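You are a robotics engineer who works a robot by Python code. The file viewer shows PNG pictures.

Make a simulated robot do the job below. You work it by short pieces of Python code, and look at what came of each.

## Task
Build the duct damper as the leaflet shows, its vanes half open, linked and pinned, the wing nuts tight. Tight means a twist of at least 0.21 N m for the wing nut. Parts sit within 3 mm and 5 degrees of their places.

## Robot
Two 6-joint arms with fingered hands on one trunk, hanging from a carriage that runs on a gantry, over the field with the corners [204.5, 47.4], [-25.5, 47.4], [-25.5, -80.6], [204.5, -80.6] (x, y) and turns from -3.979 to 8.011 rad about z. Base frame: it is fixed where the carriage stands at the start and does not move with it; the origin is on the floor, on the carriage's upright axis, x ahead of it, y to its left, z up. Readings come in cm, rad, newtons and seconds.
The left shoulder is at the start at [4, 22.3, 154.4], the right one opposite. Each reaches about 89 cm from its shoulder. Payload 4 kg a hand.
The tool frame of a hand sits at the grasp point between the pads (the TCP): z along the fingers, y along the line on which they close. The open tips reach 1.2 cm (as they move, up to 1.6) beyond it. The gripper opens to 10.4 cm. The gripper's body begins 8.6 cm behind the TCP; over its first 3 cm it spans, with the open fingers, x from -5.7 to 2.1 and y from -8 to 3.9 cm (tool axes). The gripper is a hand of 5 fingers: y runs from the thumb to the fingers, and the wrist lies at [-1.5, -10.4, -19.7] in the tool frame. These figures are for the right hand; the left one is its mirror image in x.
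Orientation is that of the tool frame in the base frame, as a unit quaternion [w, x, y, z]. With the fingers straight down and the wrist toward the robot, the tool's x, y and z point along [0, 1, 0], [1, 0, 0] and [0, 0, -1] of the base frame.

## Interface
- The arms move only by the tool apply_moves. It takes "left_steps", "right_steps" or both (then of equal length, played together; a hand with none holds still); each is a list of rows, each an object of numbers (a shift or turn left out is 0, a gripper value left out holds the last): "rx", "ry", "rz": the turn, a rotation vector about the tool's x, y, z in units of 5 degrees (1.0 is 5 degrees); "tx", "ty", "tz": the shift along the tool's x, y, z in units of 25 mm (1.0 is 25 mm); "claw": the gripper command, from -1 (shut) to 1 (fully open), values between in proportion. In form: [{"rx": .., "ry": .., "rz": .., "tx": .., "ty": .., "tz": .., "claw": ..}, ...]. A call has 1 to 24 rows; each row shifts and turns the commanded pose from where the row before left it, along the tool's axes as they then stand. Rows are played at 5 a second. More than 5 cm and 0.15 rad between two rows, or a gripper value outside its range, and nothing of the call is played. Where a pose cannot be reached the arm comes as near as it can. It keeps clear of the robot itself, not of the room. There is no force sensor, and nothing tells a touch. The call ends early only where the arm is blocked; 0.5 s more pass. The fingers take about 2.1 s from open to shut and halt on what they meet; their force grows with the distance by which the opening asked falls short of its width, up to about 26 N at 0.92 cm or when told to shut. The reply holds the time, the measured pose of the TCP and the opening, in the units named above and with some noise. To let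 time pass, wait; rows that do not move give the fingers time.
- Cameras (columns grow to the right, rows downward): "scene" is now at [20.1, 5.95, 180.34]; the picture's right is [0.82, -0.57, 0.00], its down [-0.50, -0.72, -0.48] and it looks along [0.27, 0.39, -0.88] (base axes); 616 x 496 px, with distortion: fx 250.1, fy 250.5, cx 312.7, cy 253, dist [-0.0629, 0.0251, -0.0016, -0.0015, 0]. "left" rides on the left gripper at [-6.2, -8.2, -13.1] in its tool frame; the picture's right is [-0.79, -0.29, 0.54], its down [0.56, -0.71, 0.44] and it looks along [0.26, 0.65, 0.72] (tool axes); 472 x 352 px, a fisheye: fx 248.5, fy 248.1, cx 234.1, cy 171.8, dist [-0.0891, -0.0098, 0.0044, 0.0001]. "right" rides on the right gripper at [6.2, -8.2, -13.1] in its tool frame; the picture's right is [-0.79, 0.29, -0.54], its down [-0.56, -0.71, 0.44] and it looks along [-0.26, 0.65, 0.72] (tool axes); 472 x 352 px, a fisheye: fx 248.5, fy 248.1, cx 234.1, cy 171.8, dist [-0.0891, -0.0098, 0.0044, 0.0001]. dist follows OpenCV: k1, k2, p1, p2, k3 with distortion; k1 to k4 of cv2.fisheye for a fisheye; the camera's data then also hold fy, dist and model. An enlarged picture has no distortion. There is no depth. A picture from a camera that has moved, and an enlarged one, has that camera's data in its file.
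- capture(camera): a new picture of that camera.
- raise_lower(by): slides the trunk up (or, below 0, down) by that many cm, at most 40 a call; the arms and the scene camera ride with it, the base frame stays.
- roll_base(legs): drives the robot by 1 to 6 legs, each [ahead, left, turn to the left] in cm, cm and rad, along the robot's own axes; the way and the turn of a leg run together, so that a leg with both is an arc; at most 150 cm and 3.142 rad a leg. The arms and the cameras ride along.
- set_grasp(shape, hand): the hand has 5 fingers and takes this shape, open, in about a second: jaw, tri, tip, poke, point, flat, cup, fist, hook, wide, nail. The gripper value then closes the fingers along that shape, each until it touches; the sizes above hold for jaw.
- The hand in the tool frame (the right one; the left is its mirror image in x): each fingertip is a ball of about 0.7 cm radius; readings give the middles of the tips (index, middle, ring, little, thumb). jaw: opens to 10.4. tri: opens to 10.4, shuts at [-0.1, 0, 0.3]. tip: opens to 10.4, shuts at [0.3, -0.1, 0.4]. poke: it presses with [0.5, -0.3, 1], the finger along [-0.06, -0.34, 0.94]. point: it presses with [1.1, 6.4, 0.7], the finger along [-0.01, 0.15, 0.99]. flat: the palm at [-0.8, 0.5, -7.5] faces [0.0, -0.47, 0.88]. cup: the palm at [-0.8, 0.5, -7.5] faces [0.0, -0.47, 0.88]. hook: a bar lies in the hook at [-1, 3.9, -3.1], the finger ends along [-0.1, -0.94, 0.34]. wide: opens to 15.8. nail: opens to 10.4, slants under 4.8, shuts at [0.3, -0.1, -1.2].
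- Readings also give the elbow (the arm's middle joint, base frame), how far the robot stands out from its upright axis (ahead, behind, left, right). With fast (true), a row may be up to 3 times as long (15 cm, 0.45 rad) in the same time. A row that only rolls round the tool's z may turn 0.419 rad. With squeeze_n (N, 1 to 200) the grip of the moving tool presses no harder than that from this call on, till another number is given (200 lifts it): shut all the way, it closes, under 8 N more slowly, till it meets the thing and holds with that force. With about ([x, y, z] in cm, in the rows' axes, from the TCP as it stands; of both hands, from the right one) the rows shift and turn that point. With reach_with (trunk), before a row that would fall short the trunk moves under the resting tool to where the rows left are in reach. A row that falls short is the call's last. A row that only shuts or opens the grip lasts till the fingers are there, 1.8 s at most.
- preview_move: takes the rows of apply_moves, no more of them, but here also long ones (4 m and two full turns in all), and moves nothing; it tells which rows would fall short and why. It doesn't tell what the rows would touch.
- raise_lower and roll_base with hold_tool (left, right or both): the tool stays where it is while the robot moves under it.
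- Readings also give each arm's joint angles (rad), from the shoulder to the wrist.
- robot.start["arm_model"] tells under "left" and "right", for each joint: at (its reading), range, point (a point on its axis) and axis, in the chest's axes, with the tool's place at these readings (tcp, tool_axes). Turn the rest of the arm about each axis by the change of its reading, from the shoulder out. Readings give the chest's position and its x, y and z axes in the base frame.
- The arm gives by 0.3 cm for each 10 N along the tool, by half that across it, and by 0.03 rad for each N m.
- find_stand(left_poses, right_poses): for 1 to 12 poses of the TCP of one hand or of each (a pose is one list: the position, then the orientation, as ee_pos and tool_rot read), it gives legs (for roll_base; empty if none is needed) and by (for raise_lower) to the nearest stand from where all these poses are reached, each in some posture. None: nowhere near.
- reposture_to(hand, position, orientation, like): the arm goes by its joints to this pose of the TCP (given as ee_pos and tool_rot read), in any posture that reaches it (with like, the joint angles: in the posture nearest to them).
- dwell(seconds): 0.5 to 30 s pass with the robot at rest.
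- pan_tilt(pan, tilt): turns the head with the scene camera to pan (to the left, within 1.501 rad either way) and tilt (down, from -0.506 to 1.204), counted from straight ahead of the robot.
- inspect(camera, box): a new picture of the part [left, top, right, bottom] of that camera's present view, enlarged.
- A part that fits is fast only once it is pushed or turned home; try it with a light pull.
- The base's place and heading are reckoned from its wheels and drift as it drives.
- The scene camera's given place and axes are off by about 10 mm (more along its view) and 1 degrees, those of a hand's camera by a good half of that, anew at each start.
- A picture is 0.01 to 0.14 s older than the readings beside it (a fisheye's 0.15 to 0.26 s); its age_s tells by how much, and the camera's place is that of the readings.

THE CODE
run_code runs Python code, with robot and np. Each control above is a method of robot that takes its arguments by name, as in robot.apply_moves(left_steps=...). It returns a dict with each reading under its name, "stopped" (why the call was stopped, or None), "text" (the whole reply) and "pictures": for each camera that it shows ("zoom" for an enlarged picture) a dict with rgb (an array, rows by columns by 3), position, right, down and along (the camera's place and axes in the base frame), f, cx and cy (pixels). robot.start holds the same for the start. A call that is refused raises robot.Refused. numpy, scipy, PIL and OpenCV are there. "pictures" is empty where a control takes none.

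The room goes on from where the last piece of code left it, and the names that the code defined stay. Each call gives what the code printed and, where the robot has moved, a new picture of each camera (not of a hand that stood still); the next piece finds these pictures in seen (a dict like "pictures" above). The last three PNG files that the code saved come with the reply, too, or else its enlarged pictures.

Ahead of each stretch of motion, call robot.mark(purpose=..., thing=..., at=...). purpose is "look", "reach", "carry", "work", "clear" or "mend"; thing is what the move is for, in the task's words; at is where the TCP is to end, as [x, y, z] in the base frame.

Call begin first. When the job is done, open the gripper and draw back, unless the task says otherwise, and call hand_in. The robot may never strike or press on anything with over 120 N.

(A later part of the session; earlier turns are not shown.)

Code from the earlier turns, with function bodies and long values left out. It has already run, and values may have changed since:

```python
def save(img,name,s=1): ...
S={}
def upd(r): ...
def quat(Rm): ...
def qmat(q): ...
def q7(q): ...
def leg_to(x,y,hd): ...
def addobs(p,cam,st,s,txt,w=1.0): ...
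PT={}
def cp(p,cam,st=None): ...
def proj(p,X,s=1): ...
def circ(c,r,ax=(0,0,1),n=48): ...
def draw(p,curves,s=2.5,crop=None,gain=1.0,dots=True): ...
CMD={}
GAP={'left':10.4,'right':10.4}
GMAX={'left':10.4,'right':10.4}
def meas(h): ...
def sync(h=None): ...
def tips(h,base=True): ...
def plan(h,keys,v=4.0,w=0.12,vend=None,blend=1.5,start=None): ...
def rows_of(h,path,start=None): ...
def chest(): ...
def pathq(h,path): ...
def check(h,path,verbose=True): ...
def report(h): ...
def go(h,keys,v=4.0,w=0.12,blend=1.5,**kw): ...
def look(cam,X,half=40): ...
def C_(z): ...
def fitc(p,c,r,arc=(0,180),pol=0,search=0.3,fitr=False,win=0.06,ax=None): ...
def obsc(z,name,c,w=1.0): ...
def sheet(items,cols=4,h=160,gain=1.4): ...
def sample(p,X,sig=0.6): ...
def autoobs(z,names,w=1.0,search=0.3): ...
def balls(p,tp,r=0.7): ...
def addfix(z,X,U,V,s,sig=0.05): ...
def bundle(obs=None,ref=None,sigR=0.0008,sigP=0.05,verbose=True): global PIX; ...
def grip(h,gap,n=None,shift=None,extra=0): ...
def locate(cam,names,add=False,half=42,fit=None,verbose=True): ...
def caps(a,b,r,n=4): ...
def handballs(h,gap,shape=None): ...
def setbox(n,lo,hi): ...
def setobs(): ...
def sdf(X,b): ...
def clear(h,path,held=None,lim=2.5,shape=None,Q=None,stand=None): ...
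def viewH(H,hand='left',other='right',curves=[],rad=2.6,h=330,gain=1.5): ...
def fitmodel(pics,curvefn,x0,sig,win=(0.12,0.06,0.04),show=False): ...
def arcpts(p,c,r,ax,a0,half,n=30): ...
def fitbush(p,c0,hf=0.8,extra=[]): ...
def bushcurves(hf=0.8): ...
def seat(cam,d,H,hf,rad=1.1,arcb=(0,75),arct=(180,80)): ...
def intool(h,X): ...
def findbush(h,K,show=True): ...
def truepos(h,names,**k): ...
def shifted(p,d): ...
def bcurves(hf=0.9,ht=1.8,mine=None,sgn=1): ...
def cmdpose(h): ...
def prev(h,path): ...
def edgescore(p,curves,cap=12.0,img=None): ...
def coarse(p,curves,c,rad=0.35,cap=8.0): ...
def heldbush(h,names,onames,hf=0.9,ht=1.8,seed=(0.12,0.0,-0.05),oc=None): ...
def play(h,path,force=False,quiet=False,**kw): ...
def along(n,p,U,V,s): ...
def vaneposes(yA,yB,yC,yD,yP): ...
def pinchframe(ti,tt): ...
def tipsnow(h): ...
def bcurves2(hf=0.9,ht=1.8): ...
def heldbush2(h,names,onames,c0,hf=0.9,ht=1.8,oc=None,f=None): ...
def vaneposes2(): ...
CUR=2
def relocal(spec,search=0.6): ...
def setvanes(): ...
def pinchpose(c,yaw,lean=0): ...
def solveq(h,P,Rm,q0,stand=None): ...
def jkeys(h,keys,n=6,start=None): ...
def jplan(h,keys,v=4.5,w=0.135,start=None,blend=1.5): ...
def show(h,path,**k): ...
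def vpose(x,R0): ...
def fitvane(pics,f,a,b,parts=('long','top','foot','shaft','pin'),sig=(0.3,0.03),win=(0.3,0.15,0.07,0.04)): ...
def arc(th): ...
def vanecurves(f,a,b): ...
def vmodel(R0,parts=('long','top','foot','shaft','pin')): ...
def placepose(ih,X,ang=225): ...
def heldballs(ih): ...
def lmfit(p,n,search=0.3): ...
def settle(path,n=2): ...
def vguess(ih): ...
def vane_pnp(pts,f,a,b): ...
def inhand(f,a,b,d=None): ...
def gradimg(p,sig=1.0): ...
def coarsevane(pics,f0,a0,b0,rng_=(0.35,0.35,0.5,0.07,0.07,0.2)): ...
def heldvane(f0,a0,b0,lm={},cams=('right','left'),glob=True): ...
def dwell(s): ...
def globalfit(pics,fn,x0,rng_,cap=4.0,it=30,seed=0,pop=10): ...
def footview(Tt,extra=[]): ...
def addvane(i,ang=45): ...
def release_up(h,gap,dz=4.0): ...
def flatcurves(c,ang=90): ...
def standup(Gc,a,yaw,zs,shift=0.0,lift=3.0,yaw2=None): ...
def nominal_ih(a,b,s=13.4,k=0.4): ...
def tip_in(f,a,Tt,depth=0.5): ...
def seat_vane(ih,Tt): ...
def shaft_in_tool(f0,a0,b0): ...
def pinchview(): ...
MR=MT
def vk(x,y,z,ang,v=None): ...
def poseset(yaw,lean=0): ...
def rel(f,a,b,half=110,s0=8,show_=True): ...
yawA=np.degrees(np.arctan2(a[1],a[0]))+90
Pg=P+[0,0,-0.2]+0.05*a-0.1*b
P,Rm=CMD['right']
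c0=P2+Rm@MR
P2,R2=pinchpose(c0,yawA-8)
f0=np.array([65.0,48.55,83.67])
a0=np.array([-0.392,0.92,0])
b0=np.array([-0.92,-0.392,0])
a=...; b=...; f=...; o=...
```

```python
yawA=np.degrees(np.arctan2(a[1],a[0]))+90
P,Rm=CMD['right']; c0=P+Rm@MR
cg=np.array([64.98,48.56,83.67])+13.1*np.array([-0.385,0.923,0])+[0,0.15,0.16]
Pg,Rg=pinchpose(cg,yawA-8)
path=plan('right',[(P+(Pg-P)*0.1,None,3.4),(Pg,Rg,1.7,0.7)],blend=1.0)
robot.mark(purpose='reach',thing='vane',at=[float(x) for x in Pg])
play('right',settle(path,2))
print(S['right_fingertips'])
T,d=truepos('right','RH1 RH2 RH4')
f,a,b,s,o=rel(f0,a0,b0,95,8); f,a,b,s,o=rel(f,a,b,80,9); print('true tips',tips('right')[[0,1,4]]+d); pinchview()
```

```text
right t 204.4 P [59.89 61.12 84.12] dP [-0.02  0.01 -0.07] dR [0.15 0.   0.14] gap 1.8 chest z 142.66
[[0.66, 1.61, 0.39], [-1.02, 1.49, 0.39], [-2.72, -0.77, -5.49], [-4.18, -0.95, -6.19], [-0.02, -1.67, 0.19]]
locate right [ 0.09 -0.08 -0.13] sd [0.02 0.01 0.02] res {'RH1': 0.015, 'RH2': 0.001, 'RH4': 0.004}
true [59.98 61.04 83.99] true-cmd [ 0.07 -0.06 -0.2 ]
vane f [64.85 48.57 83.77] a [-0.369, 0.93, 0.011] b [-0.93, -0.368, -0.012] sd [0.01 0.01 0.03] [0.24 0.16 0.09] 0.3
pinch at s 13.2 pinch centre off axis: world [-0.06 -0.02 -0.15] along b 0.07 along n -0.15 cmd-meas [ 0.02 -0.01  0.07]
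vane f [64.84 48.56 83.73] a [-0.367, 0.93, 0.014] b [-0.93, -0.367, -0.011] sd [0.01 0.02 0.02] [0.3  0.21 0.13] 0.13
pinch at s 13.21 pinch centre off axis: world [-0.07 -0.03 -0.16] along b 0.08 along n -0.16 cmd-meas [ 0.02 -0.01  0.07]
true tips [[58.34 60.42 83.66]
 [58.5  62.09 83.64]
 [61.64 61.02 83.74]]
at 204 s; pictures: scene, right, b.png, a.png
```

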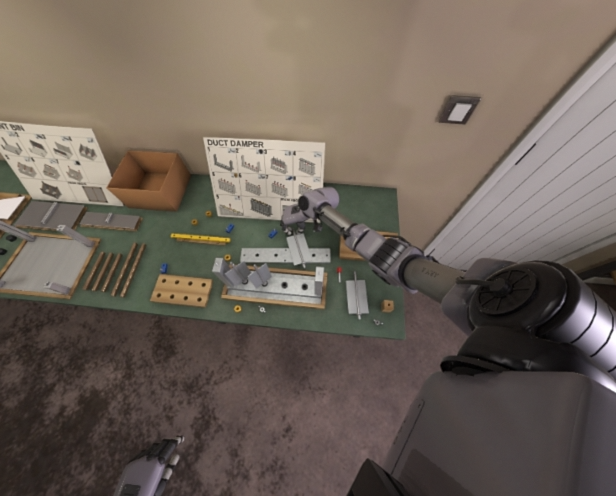

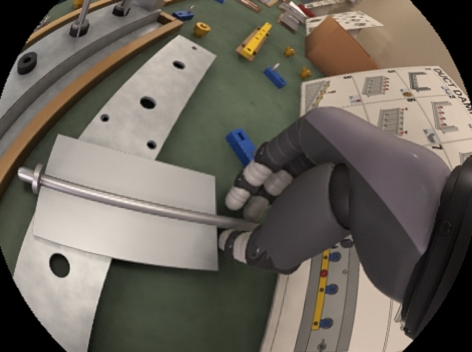

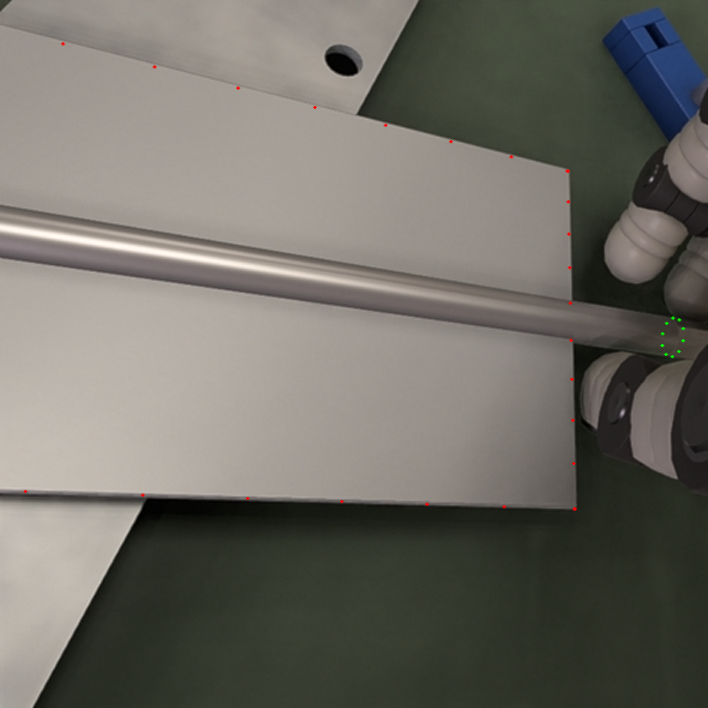

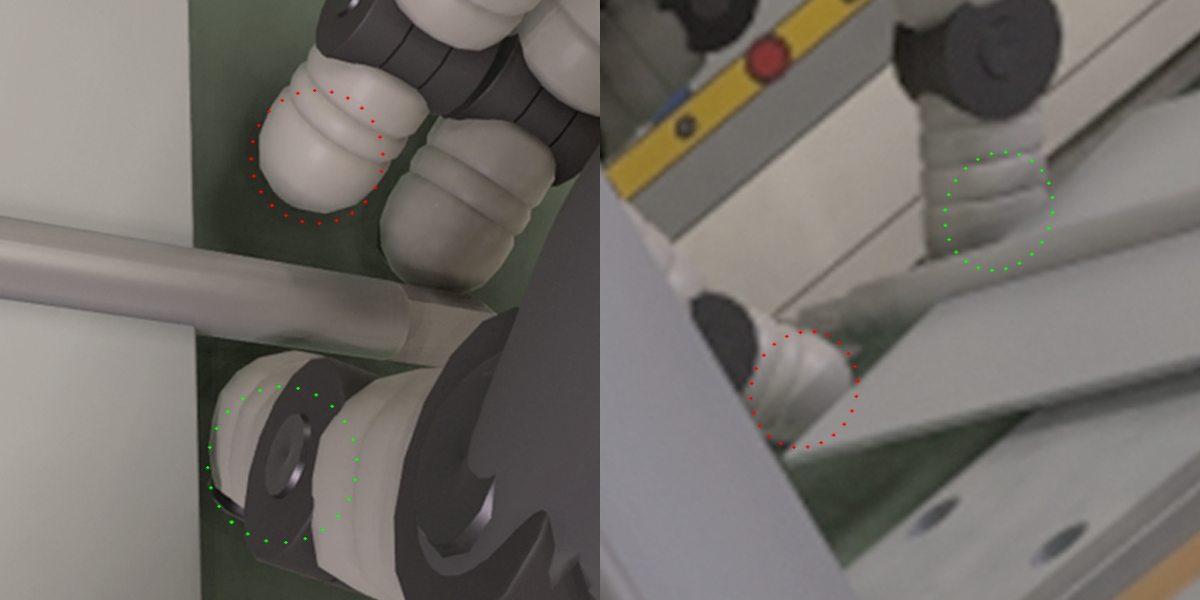

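```python
dR=locate('right','RH1 RH2 RH4 T3')[0]; dL=locate('left','Y2 Y3 T4 T3')[0]
pr=shifted(C_(look('right',f+7*a,100)),dR); pl=shifted(C_(look('left',f+7*a,20)),dL); ps=C_(look('scene',f+6*a,24))
f2,a2,b2=fitvane([pr,pl],f+dR,a,b,('long','top'),sig=(0.1,0.02),win=(0.1,0.05,0.03)); print(f2+13.2*a2)
f3,a3,b3=fitvane([pl],f2,a2,b2,('long','top','shaft'),sig=(0.03,0.02),win=(0.1,0.05,0.03)); print(f3+13.2*a3)
cv=vanecurves(f2,a2,b2)
save(np.hstack([draw(pr,cv,1.5),draw(pl,cv+[np.array([f2+s*a2+[0,0,w] for s in np.linspace(0,14.3,20) for w in(0.4,)])],1.5,gain=1.3)]),'a.png')
print('true pinch',meas('right')[0]+dR+meas('right')[1]@MR)
```

```text
locate right [ 0.06 -0.07 -0.2 ] sd [0.01 0.01 0.02] res {'RH1': 0.042, 'RH2': 0.034, 'RH4': 0.026, 'T3': 0.079}
poor Y3 0.018 0.6666666666666666
poor T4 0.007 0.3333333333333333
poor T3 0.042 0.55
locate left [ 0.01 -0.03 -0.08] sd [0.04 0.09 0.05] res {'Y2': 0.013}
vane f [64.93 48.51 83.66] a [-0.372, 0.928, 0.001] b [-0.928, -0.372, 0.001] sd [0.01 0.01 0.01] [0.05 0.05 0.05] 0.51
[60.02 60.77 83.67]
vane f [64.94 48.52 83.67] a [-0.377, 0.926, 0.002] b [-0.926, -0.377, 0.002] sd [0.03 0.03 0.01] [0.08 0.06 0.19] 0.31
[59.97 60.74 83.69]
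true pinch [59.98 60.74 83.56]
at 204 s; pictures: a.png
```

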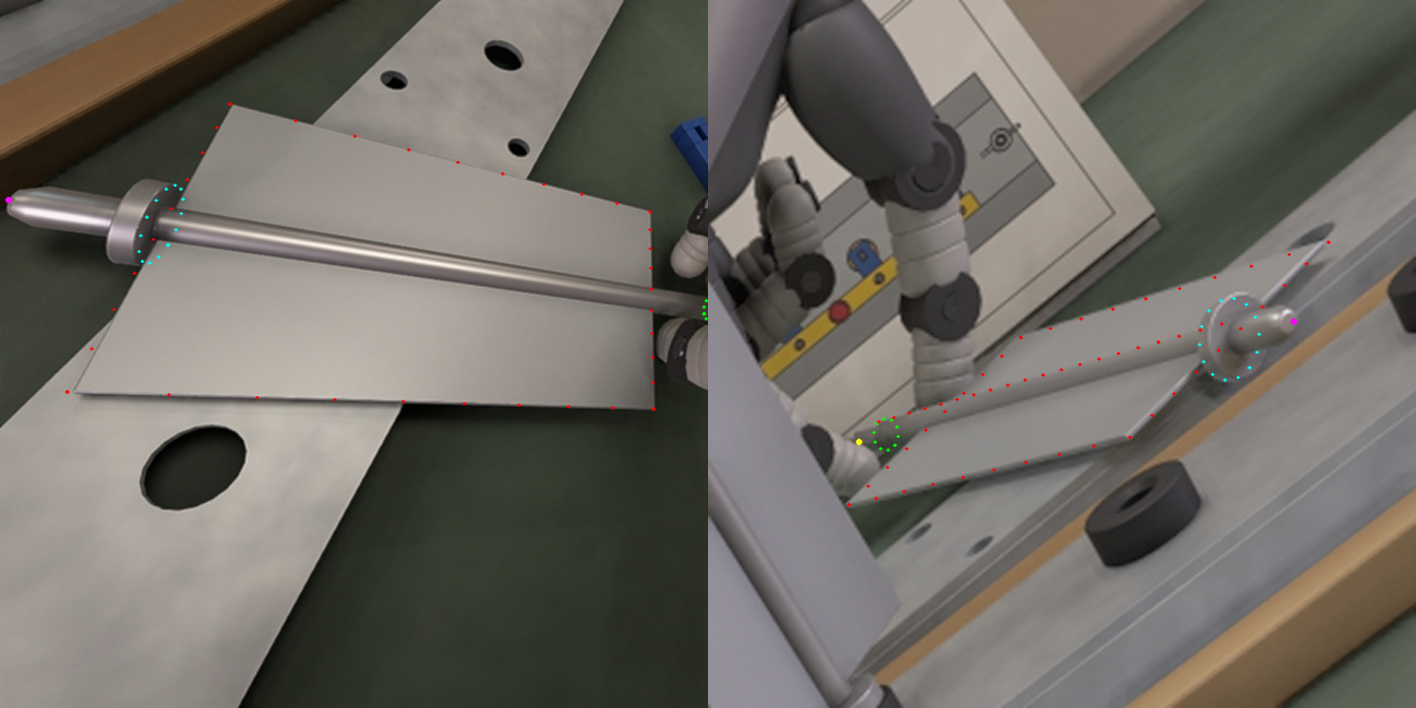

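```python
P,Rm=CMD['right']; P0=P+[0.02,0,0.13]; ah=np.array([-0.374,0.927,0]); ez=np.array([0,0,1.]); sp=13.2
def rel_c(th):
    t=np.radians(th); t1=np.radians(41.5); tt=min(t,t1); sh=0.4*tt/t1
    tip=-(2.05*np.cos(tt)+0.4*np.sin(tt)+sh)*ah+(0.4*np.cos(tt)-2.05*np.sin(tt))*ez
    return tip+(1.9+sp+0.15*th/90)*(np.cos(t)*ah+np.sin(t)*ez)
arc=[(P0+rel_c(th)-rel_c(0),Rm,None) for th in(2,7,14,23,33,43,53,63,72,80,86,89.5)]
Pe=arc[-1][0]; arc+=[(Pe+[0,0,dz],Rm,None) for dz in(0.4,1.4,2.8,3.9,4.3,4.3)]
path=[(P0,Rm,None),(P0,Rm,0)]+arc
check('right',path); clear('right',path); print(Pe)
robot.mark(purpose='carry',thing='vane',at=[float(x) for x in path[-1][0]])
play('right',path,squeeze_n=5)
print(S['right_fingertips'])
P,Rm=CMD['right']; c=P+Rm@MR
z=look('right',c-[0,0,4],75); zl=look('left',c-[0,0,5],45); save(np.hstack([z['rgb'],zl['rgb']]),'b.png')
pinchview()
```

```text
rows 20 err 0.02 margins [0.99 0.57 0.34 1.95 0.75 2.09] min|q6| 0.95 max dq [0.06 0.03 0.13 0.03 0.04 0.08] end q [-0.14  0.59  2.17  0.74 -1.25 -0.15]
clear {'fingers-bench': (1.3, 1), 'thumb-bench': (1.3, 1)}
[65.58 47.09 98.11]
right t 208.8 P [ 65.54  47.11 102.25] dP [-0.04  0.02 -0.16] dR [-0.18 -0.16  0.15] gap 0.0 chest z 142.66
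[[0.63, 0.38, 0.41], [-0.94, 0.22, 0.29], [-2.71, -0.54, -6.37], [-4.37, -0.8, -6.94], [0.02, -0.58, 0.16]]
at 209 s; pictures: scene, right, b.png, a.png
```

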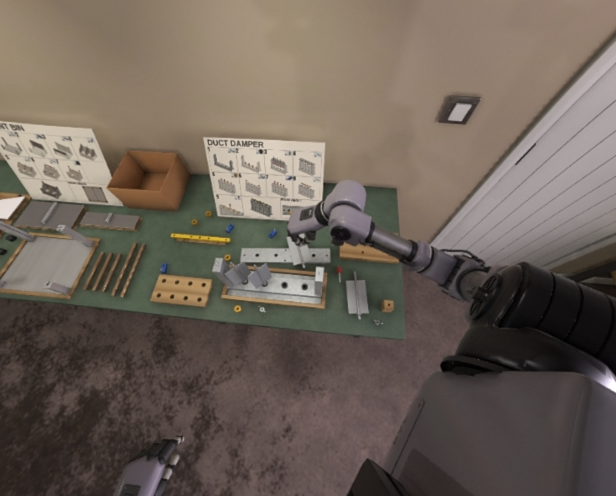

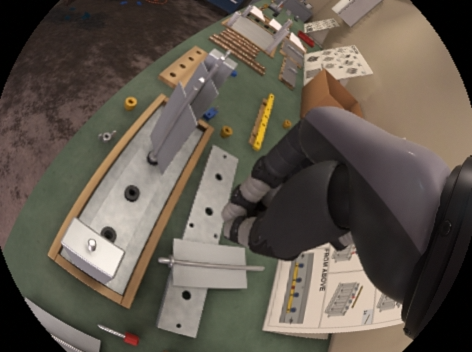

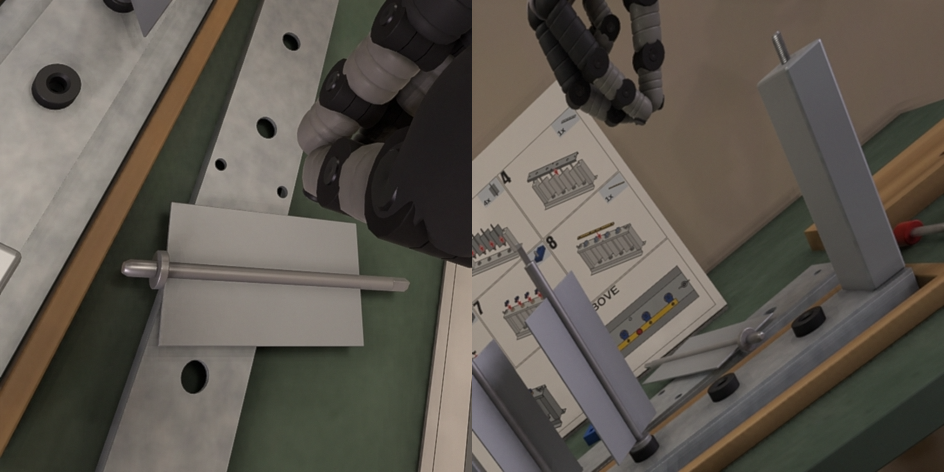

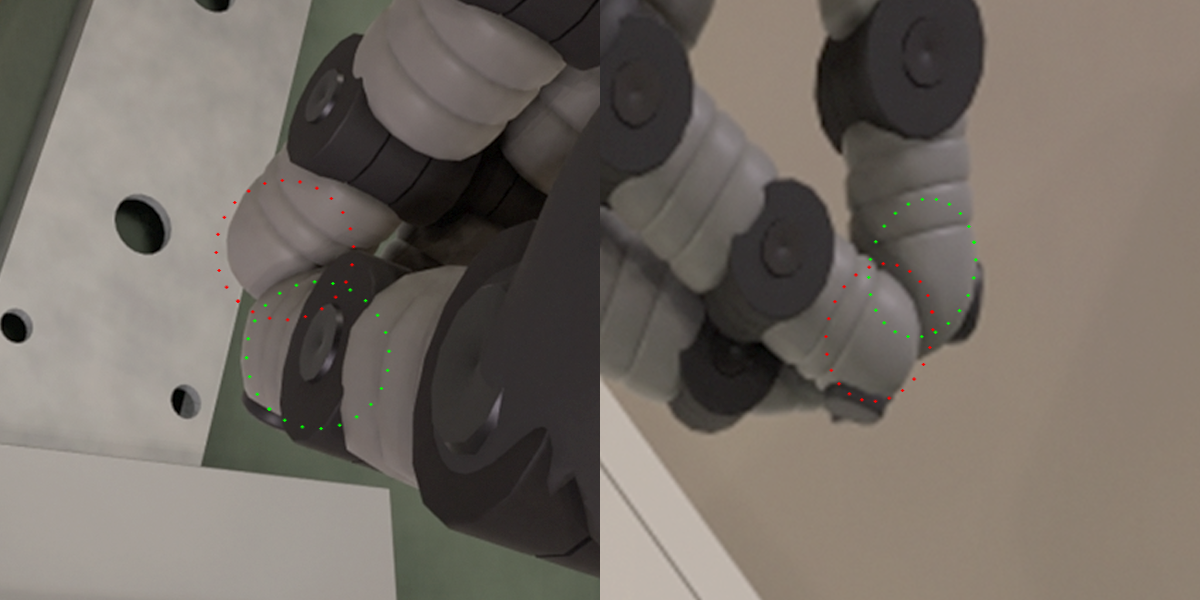

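```python
dR=locate('right','RH1 RH2 RH4 T3 T4')[0]; dL=locate('left','Y2 T4 T3')[0]
pr=shifted(C_(look('right',f2+7*a2,70)),dR); pl=shifted(C_(look('left',f2+7*a2,20)),dL)
f2,a2,b2=fitvane([pr,pl],f2,a2,b2,('long','top','foot'),sig=(0.15,0.03),win=(0.3,0.15,0.07,0.04)); print(f2+13.2*a2)
cv=vanecurves(f2,a2,b2); save(np.hstack([draw(pr,cv,1.2),draw(pl,cv,1.2,gain=1.3)]),'a.png')
```

```text
locate right [ 0.    0.04 -0.21] sd [0.02 0.01 0.04] res {'RH1': 0.01, 'RH2': 0.015, 'RH4': 0.025, 'T3': 0.019, 'T4': 0.041}
poor T4 0.007 0.3333333333333333
poor T3 0.047 0.5666666666666667
locate left [ 0.   -0.03 -0.08] sd [0.04 0.09 0.05] res {'Y2': 0.014}
vane f [64.82 48.56 83.72] a [-0.356, 0.935, -0.002] b [-0.934, -0.356, 0.012] sd [0.01 0.01 0.01] [0.05 0.09 0.08] 0.68
[60.12 60.89 83.69]
at 209 s; pictures: a.png
```

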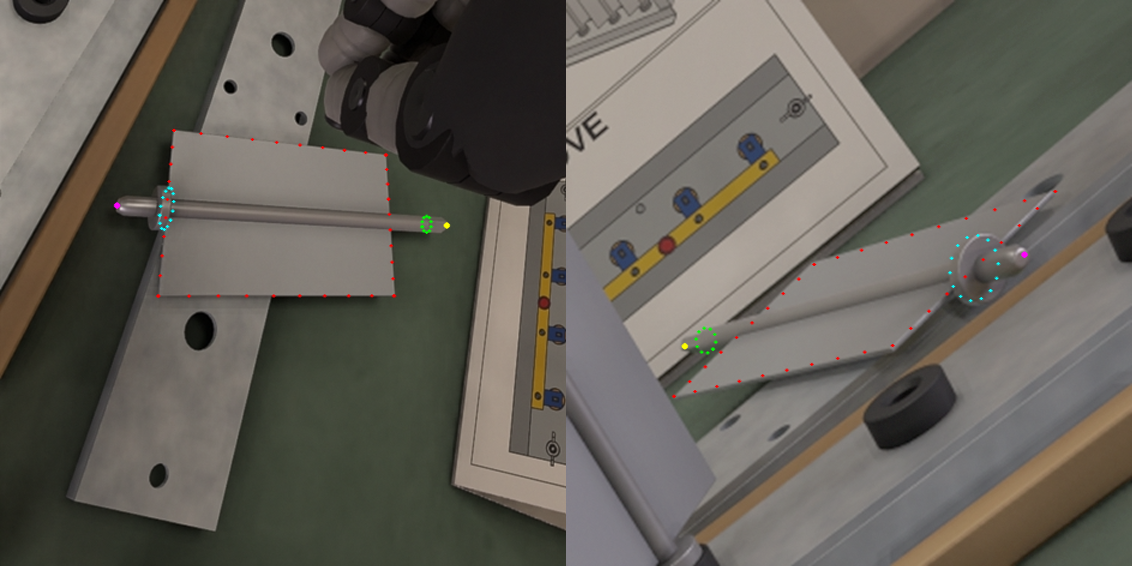

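```python
ah=np.r_[a2[:2],0]/np.linalg.norm(a2[:2]); Pg=P0+[0.08,0.03,0]
path=plan('right',[(Pg+[0.5,-1.5,4.5],Rm,1.7),(Pg+[0,0,1.5],Rm,1.7,2.5),(Pg,Rm,1.7,0.7)],v=4.2)
check('right',path); clear('right',path)
robot.mark(purpose='mend',thing='vane',at=[float(x) for x in Pg])
play('right',settle(path,2))
d1=locate('right','RH1 RH2 RH4')[0]; d2=locate('right','RH1 RH2 RH4 T3')[0]
print('true pinch',meas('right')[0]+(d1+d2)/2+meas('right')[1]@MR,'shaft',f2+13.2*a2)
f,a,b,s,o=rel(f2-d1,a2,b2,80,9); print(S['right_fingertips'])
```

```text
rows 10 err 0.01 margins [1.04 0.57 0.41 1.95 0.77 2.09] min|q6| 0.95 max dq [0.09 0.03 0.19 0.03 0.05 0.12] end q [ 0.36  0.4   1.02  0.91 -0.95 -0.91]
clear {'fingers-bench': (1.3, 9), 'thumb-bench': (1.3, 9)}
right t 211.2 P [59.87 61.16 84.21] dP [-0.14  0.02 -0.11] dR [-0.02  0.    0.07] gap 1.5 chest z 142.66
locate right [ 0.13 -0.03  0.04] sd [0.02 0.01 0.02] res {'RH1': 0.031, 'RH2': 0.008, 'RH4': 0.023}
locate right [ 0.1  -0.02 -0.02] sd [0.01 0.01 0.02] res {'RH1': 0.056, 'RH2': 0.037, 'RH4': 0.028, 'T3': 0.067}
true pinch [60.01 60.83 83.86] shaft [60.12 60.89 83.69]
vane f [64.66 48.49 83.53] a [-0.348, 0.937, 0.009] b [-0.937, -0.348, -0.004] sd [0.01 0.02 0.02] [0.24 0.19 0.09] 0.05
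pinch at s 13.25 pinch centre off axis: world [-0.14 -0.05  0.2 ] along b 0.15 along n 0.2 cmd-meas [ 0.14 -0.02  0.11]
[[0.68, 1.59, 0.35], [-1.0, 1.62, 0.43], [-2.57, -0.69, -5.46], [-4.2, -0.91, -6.22], [0.06, -1.66, 0.29]]
at 211 s; pictures: scene, right, b.png
```

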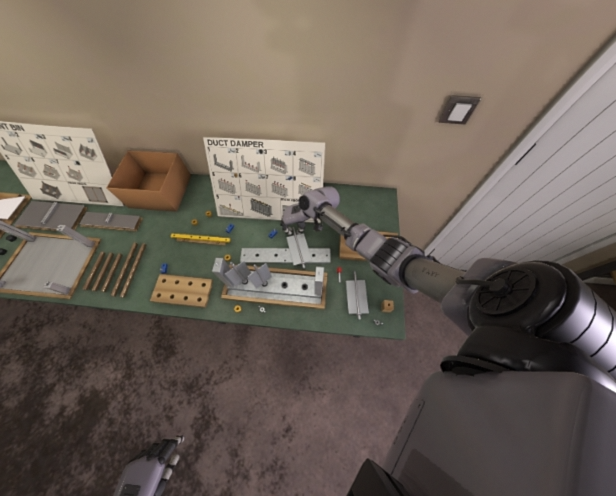

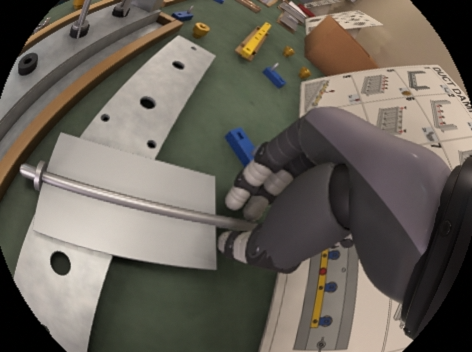

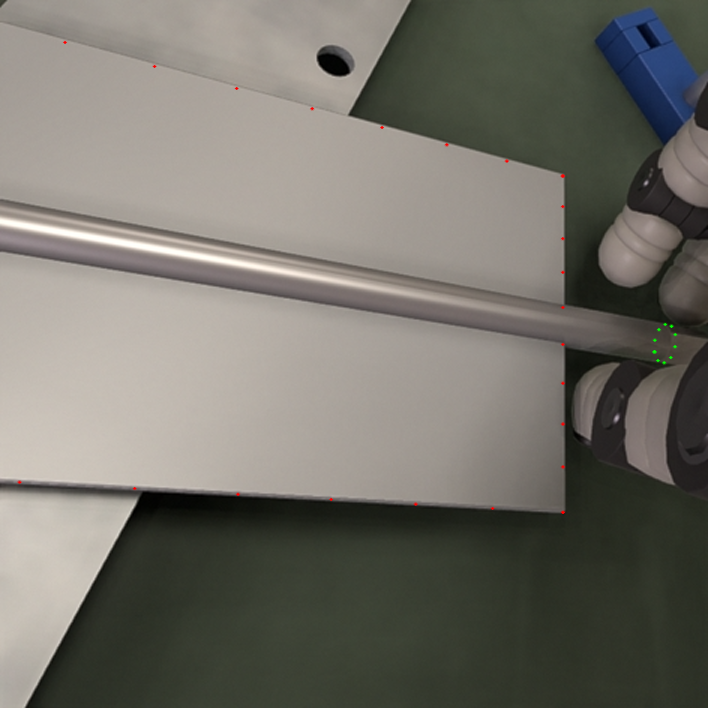

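```python
P,Rm=CMD['right']; Pg=P+[0.1,0,-0.13]
robot.mark(purpose='reach',thing='vane',at=[float(x) for x in Pg])
play('right',[(Pg,Rm,None)]*2)
d1=locate('right','RH1 RH2 RH4')[0]; d2=locate('right','RH1 RH2 RH4 T3')[0]
tp=meas('right')[0]+(d1+d2)/2+meas('right')[1]@MR
f,a,b,s,o=rel(f,a,b,80,9); dl=(o[2]+tp[2]-83.68)/2; print('delta',tp[2]-83.68,o[2])
if -0.07<dl<0.1:
    play('right',[(Pg,Rm,0)]+[(Pg,Rm,None)]*3,squeeze_n=5); print(S['right_fingertips'])
    f,a,b,s,o=rel(f,a,b,80,9); pinchview()
```

```text
right t 211.8 P [59.94 61.05 84.02] dP [-0.17 -0.09 -0.17] dR [-0.02  0.    0.07] gap 1.5 chest z 142.66
locate right [-0.03 -0.08  0.09] sd [0.02 0.01 0.02] res {'RH1': 0.01, 'RH2': 0.004, 'RH4': 0.009}
locate right [-0.06 -0.08  0.02] sd [0.01 0.01 0.02] res {'RH1': 0.039, 'RH2': 0.035, 'RH4': 0.045, 'T3': 0.083}
vane f [64.81 48.5  83.5 ] a [-0.345, 0.938, 0.018] b [-0.938, -0.345, -0.019] sd [0.01 0.02 0.02] [0.27 0.21 0.11] 0.11
pinch at s 13.17 pinch centre off axis: world [-0.29 -0.11 -0.07] along b 0.31 along n -0.06 cmd-meas [0.17 0.09 0.17]
delta 0.03429685704706742 -0.06571273975632808
right t 213.3 P [59.96 61.05 84.01] dP [-0.15 -0.09 -0.18] dR [-0.18 -0.16  0.15] gap 0.38 chest z 142.66
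[[0.56, 0.76, 0.49], [-1.07, 1.2, 0.44], [-2.57, -0.77, -6.12], [-4.18, -0.94, -6.55], [-0.09, -1.19, 0.31]]
vane f [64.41 48.5  83.14] a [-0.31, 0.95, 0.028] b [-0.95, -0.31, 0.018] sd [0.05 0.08 0.13] [0.94 0.91 0.29] 0.08
pinch at s 13.02 pinch centre off axis: world [-0.38 -0.13  0.14] along b 0.41 along n 0.13 cmd-meas [0.15 0.09 0.18]
at 213 s; pictures: scene, right, b.png, a.png
```

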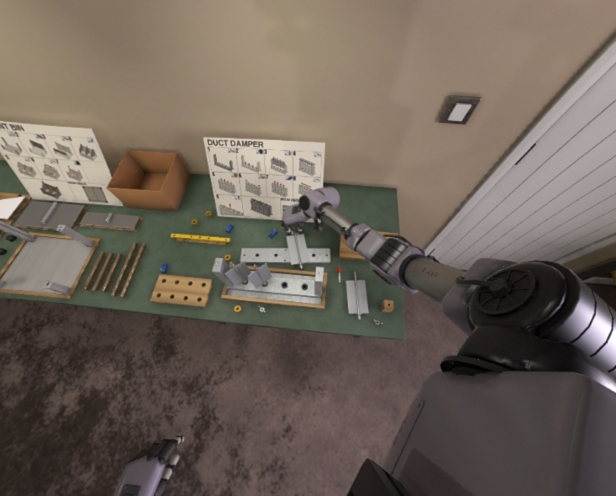

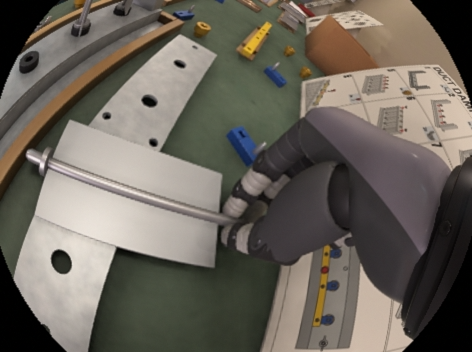

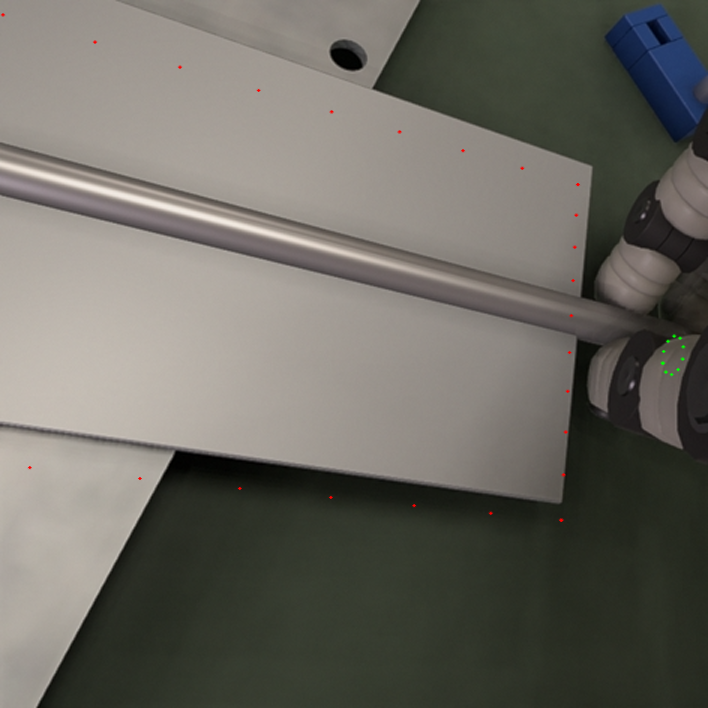

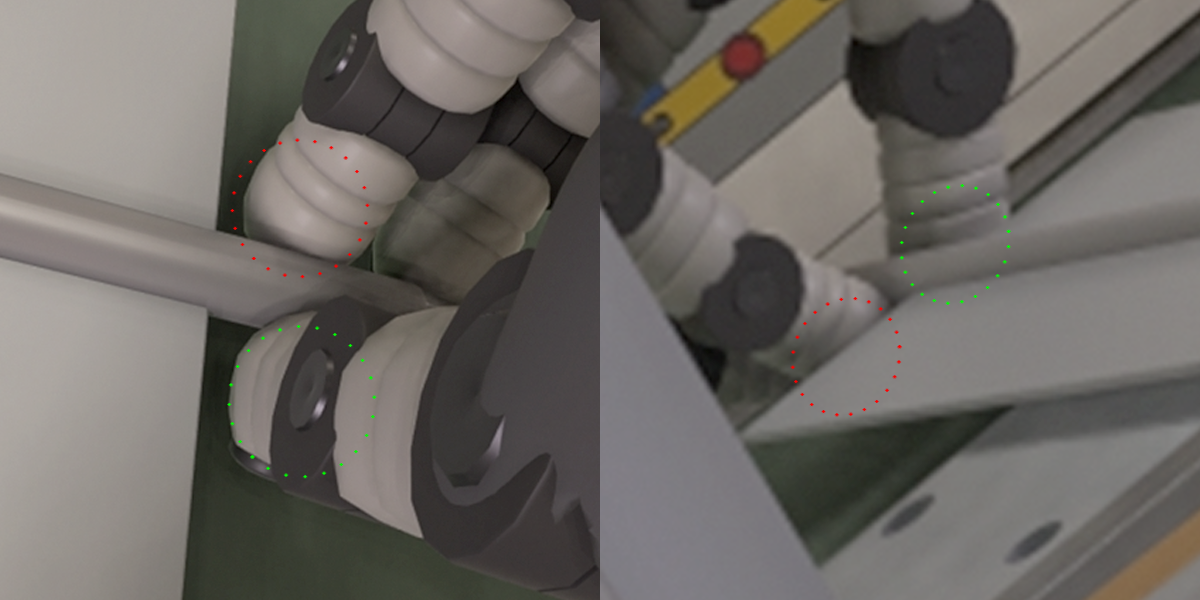

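```python
P,Rm=meas('right'); c=P+Rm@MR
a0=np.array([np.cos(np.radians(104.5)),np.sin(np.radians(104.5)),0]); b0=np.array([-a0[1],a0[0],0]); f0=c-13.05*a0+[0.15,0,0]
z=look('right',f0+8*a0,100); p=C_(z)
f0,a0,b0=coarsevane([p],f0,a0,b0,(0.25,0.25,0.2,0.03,0.03,0.08))
f,a,b,s,o=rel(f0,a0,b0,95,8); print(np.degrees(np.arctan2(a[1],a[0])),S['clock'])
```

```text
coarse score 0.95
vane f [63.9  48.3  83.68] a [-0.285, 0.958, 0.009] b [-0.957, -0.285, 0.058] sd [0.01 0.01 0.02] [0.23 0.17 0.09] 0.28
pinch at s 13.05 pinch centre off axis: world [-0.19 -0.06 -0.15] along b 0.19 along n -0.16 cmd-meas [0.15 0.09 0.18]
106.5564293355162 213.3
at 213 s; pictures: b.png
```

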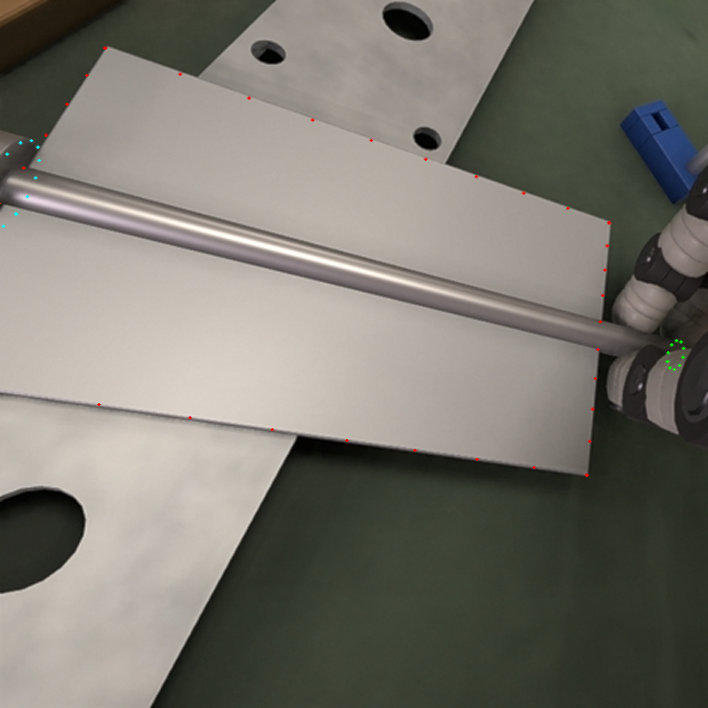

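```python
P0,Rm=CMD['right']; ah=np.r_[a[:2],0]/np.linalg.norm(a[:2]); sp=13.05
arc=[(P0+rel_c(th)-rel_c(0),Rm,None) for th in(1.5,5,11,19,28,38,48,58,67,75,82,87,89.5)]
Pe=arc[-1][0]; arc+=[(Pe+[0,0,dz],Rm,None) for dz in(0.4,1.4,2.8,3.9,4.3,4.3)]
robot.mark(purpose='carry',thing='vane',at=[float(x) for x in arc[-1][0]])
play('right',arc)
print(S['right_fingertips'])
P,Rm=CMD['right']; c=P+Rm@MR
z=look('right',c-[0,0,4],75); zl=look('left',c-[0,0,5],45); save(np.hstack([z['rgb'],zl['rgb']]),'b.png')
pinchview()
```

```text
right t 217.2 P [ 64.25  46.85 102.07] dP [-0.12  0.06 -0.06] dR [-0.02  0.    0.07] gap 0.34 chest z 142.66
[[0.59, 0.77, 0.38], [-1.01, 0.7, 0.25], [-2.64, -0.52, -6.38], [-4.29, -0.78, -6.97], [-0.1, -0.99, 0.36]]
at 217 s; pictures: scene, right, b.png, a.png
```

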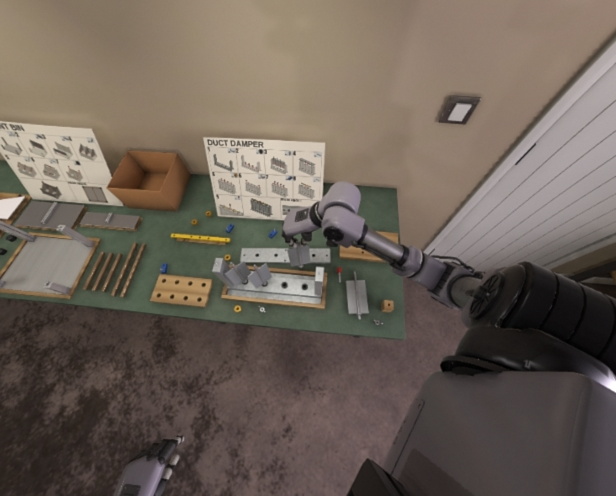

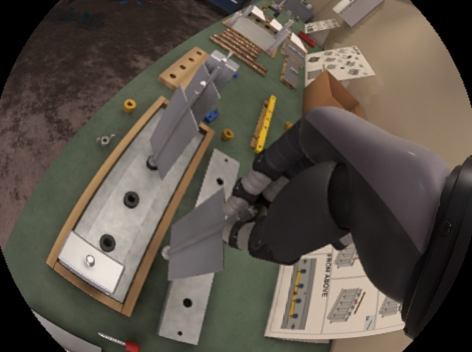

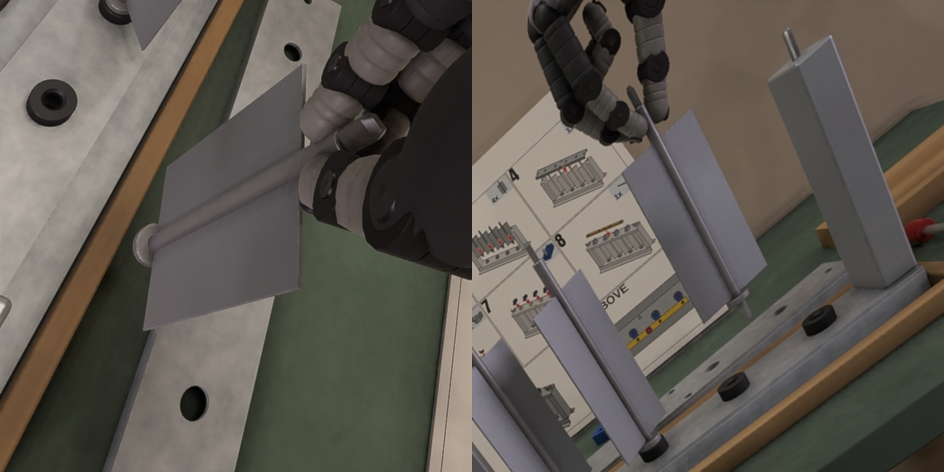

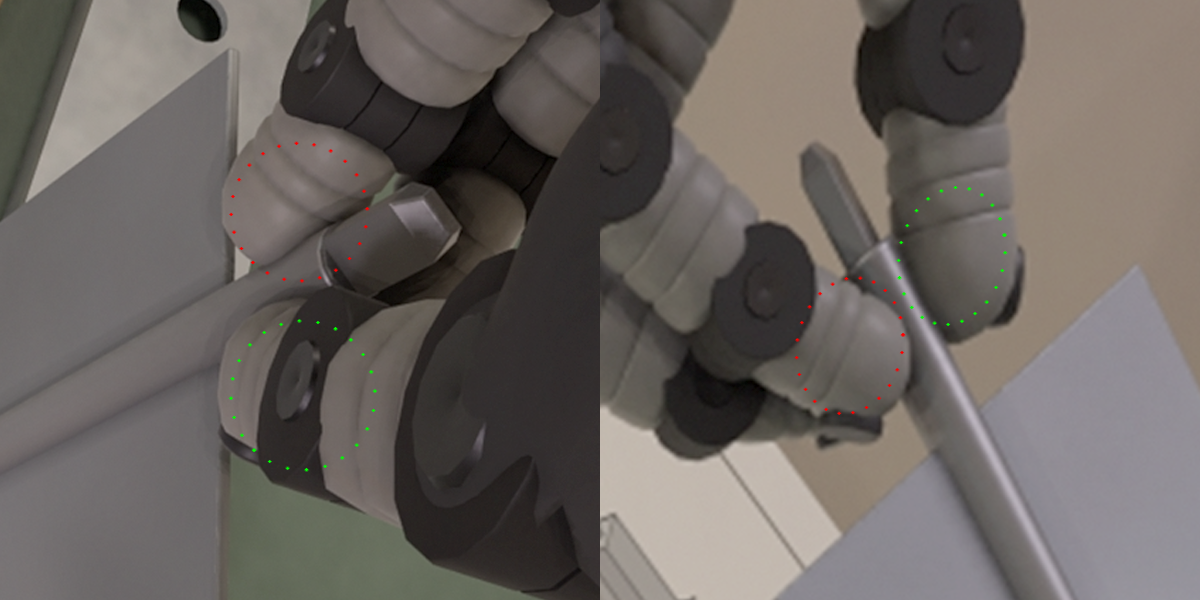

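```python
b0=np.array([-ah[1],ah[0],0])
f,a,b,pics=heldvane(c-[0,0,13.2],np.array([0,0,1.]),b0,lm={'right':'T3 T4 RH2 RH4','left':'Y2'})
def shaft_tool(f,a,b,pics):
    p=pics[0]; P,Rm=meas('right'); d=p['position']-C_(robot.capture(camera='right')['pictures']['right']|{'cam':'right','st':CUR,'tcp':meas('right')})['position'] if False else None
    z=look('right',f+9*a,80); P,Rm=meas('right'); f3,a3,b3=fitvane([C_(z)],f,a,b,('long','top'),sig=(0.15,0.004),win=(0.15,0.07,0.04))
    ft=Rm.T@(f3-P); at=Rm.T@a3; s=(0.36-ft[2])/at[2]; print('shaft in the tool frame',ft+s*at,'at s',round(s,2),'tips',S['right_fingertips'])
shaft_tool(f,a,b,pics)
```

```text
locate right [ 0.21  0.04 -0.26] sd [0.02 0.02 0.05] res {'T3': 0.043, 'T4': 0.021, 'RH2': 0.061, 'RH4': 0.052}
locate left [ 0.04 -0.03 -0.08] sd [0.04 0.09 0.05] res {'Y2': 0.014}
coarse score 0.98
vane f [64.31 46.3  88.1 ] a [-0.002, 0.032, 0.999] b [-0.947, -0.322, 0.008] sd [0.01 0.01 0.01] [0.06 0.06 0.09] 0.45
tilt deg [-0.11  1.81] blade angle 198.8 foot tip [64.32 46.23 85.95] pinch at s 13.67 off axis [ 0.11 -0.25  0.01]
vane f [64.35 46.16 88.26] a [-0.001, 0.029, 1.0] b [-0.947, -0.322, 0.008] sd [0.04 0.03 0.06] [0.12 0.2  0.15] 0.28
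shaft in the tool frame [ 0.29 -0.1   0.36] at s 13.45 tips [[0.59, 0.77, 0.38], [-1.01, 0.7, 0.25], [-2.64, -0.52, -6.38], [-4.29, -0.78, -6.97], [-0.1, -0.99, 0.36]]
at 217 s; pictures: a.png
```

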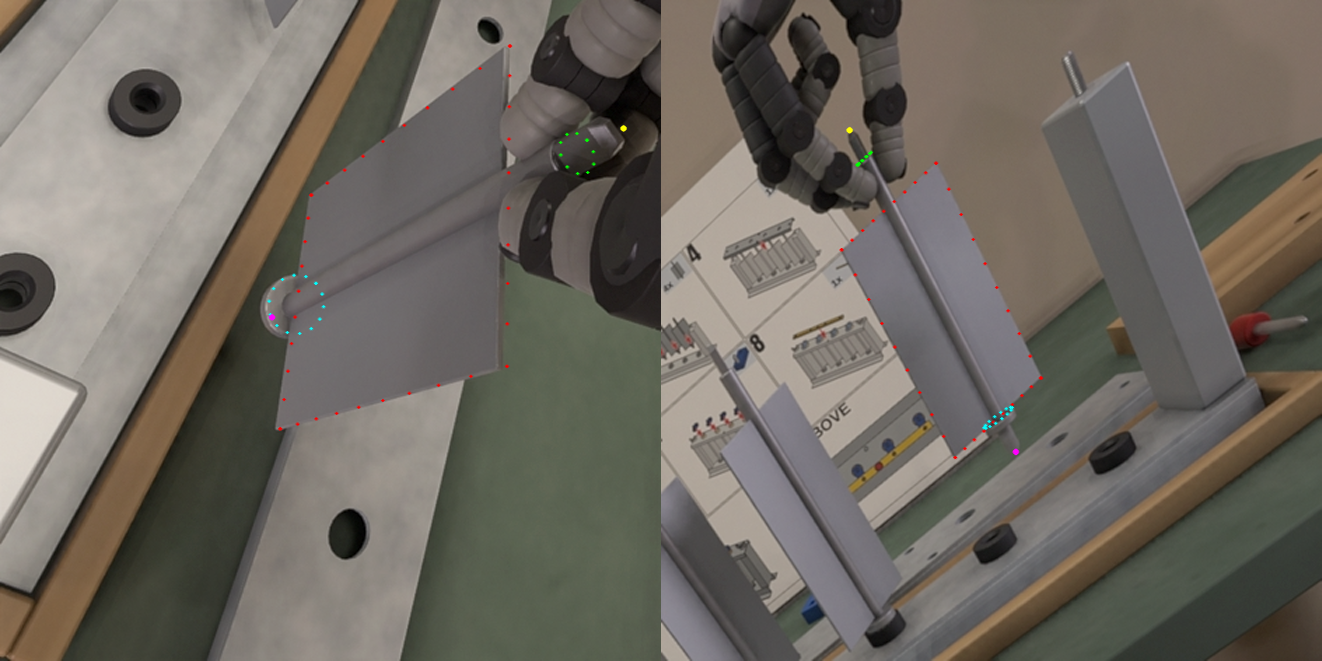

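```python
cA=f+13.5*a; a2=np.array([a[0]*0.4,a[1]*0.4,1.]); a2/=np.linalg.norm(a2); b2=b-a2*(a2@b); b2/=np.linalg.norm(b2)
ih=inhand(cA-13.5*a2,a2,b2); Tt=PT['H3']+[0,0,0.9]
keys=[vk(60.6,41.2,86.1,220),vk(Tt[0],Tt[1],Tt[2]+0.6,225,1.2)]
path=plan('right',keys,v=2.2,w=0.09,blend=2.5)
check('right',path); clear('right',path,held=heldballs(ih))
robot.mark(purpose='carry',thing='vane',at=[float(x) for x in path[-1][0]])
play('right',settle(path,2)); print(S['right_fingertips'])
f,a,b,pics=heldvane(**vguess(ih),lm={'right':'T4 Y2 RH2 RH3','left':'Y2 Y3'}); shaft_tool(f,a,b,pics); print(Tt)
footview(Tt)
```

```text
rows 9 err 0.0 margins [1.06 0.39 0.37 2.1  0.38 2.33] min|q6| 1.31 max dq [0.03 0.05 0.01 0.02 0.06 0.08] end q [ 0.07  0.22  2.09  0.74 -1.63 -0.67]
clear {'held-tray': (2.2, 8), 'held-frame': (1.5, 8)}
right t 219.5 P [ 59.5   39.19 101.82] dP [-0.03 -0.08 -0.04] dR [-0.07  0.2  -0.18] gap 0.25 chest z 142.66
[[0.59, 0.77, 0.38], [-1.01, 0.7, 0.25], [-2.64, -0.52, -6.38], [-4.29, -0.78, -6.97], [-0.11, -0.96, 0.26]]
locate right [ 0.09  0.03 -0.07] sd [0.02 0.02 0.04] res {'T4': 0.024, 'Y2': 0.013, 'RH2': 0.014, 'RH3': 0.009}
poor Y3 0.017 0.5333333333333333
locate left [ 0.   -0.03 -0.08] sd [0.04 0.09 0.05] res {'Y2': 0.014}
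coarse score 0.97
vane f [59.76 38.62 87.93] a [-0.019, 0.035, 0.999] b [-0.753, -0.658, 0.009] sd [0.01 0.   0.01] [0.04 0.06 0.06] 0.5
tilt deg [-1.08  2.02] blade angle 221.1 foot tip [59.8  38.55 85.78] pinch at s 13.57 off axis [ 0.18 -0.09  0.01]
vane f [59.66 38.59 87.97] a [-0.018, 0.036, 0.999] b [-0.753, -0.657, 0.01] sd [0.03 0.01 0.04] [0.06 0.14 0.15] 0.17
shaft in the tool frame [0.08 0.11 0.36] at s 13.5 tips [[0.59, 0.77, 0.38], [-1.01, 0.7, 0.25], [-2.64, -0.52, -6.38], [-4.29, -0.78, -6.97], [-0.11, -0.96, 0.26]]
[59.47 39.18 85.07]
at 220 s; pictures: scene, right, a.png, b.png
```

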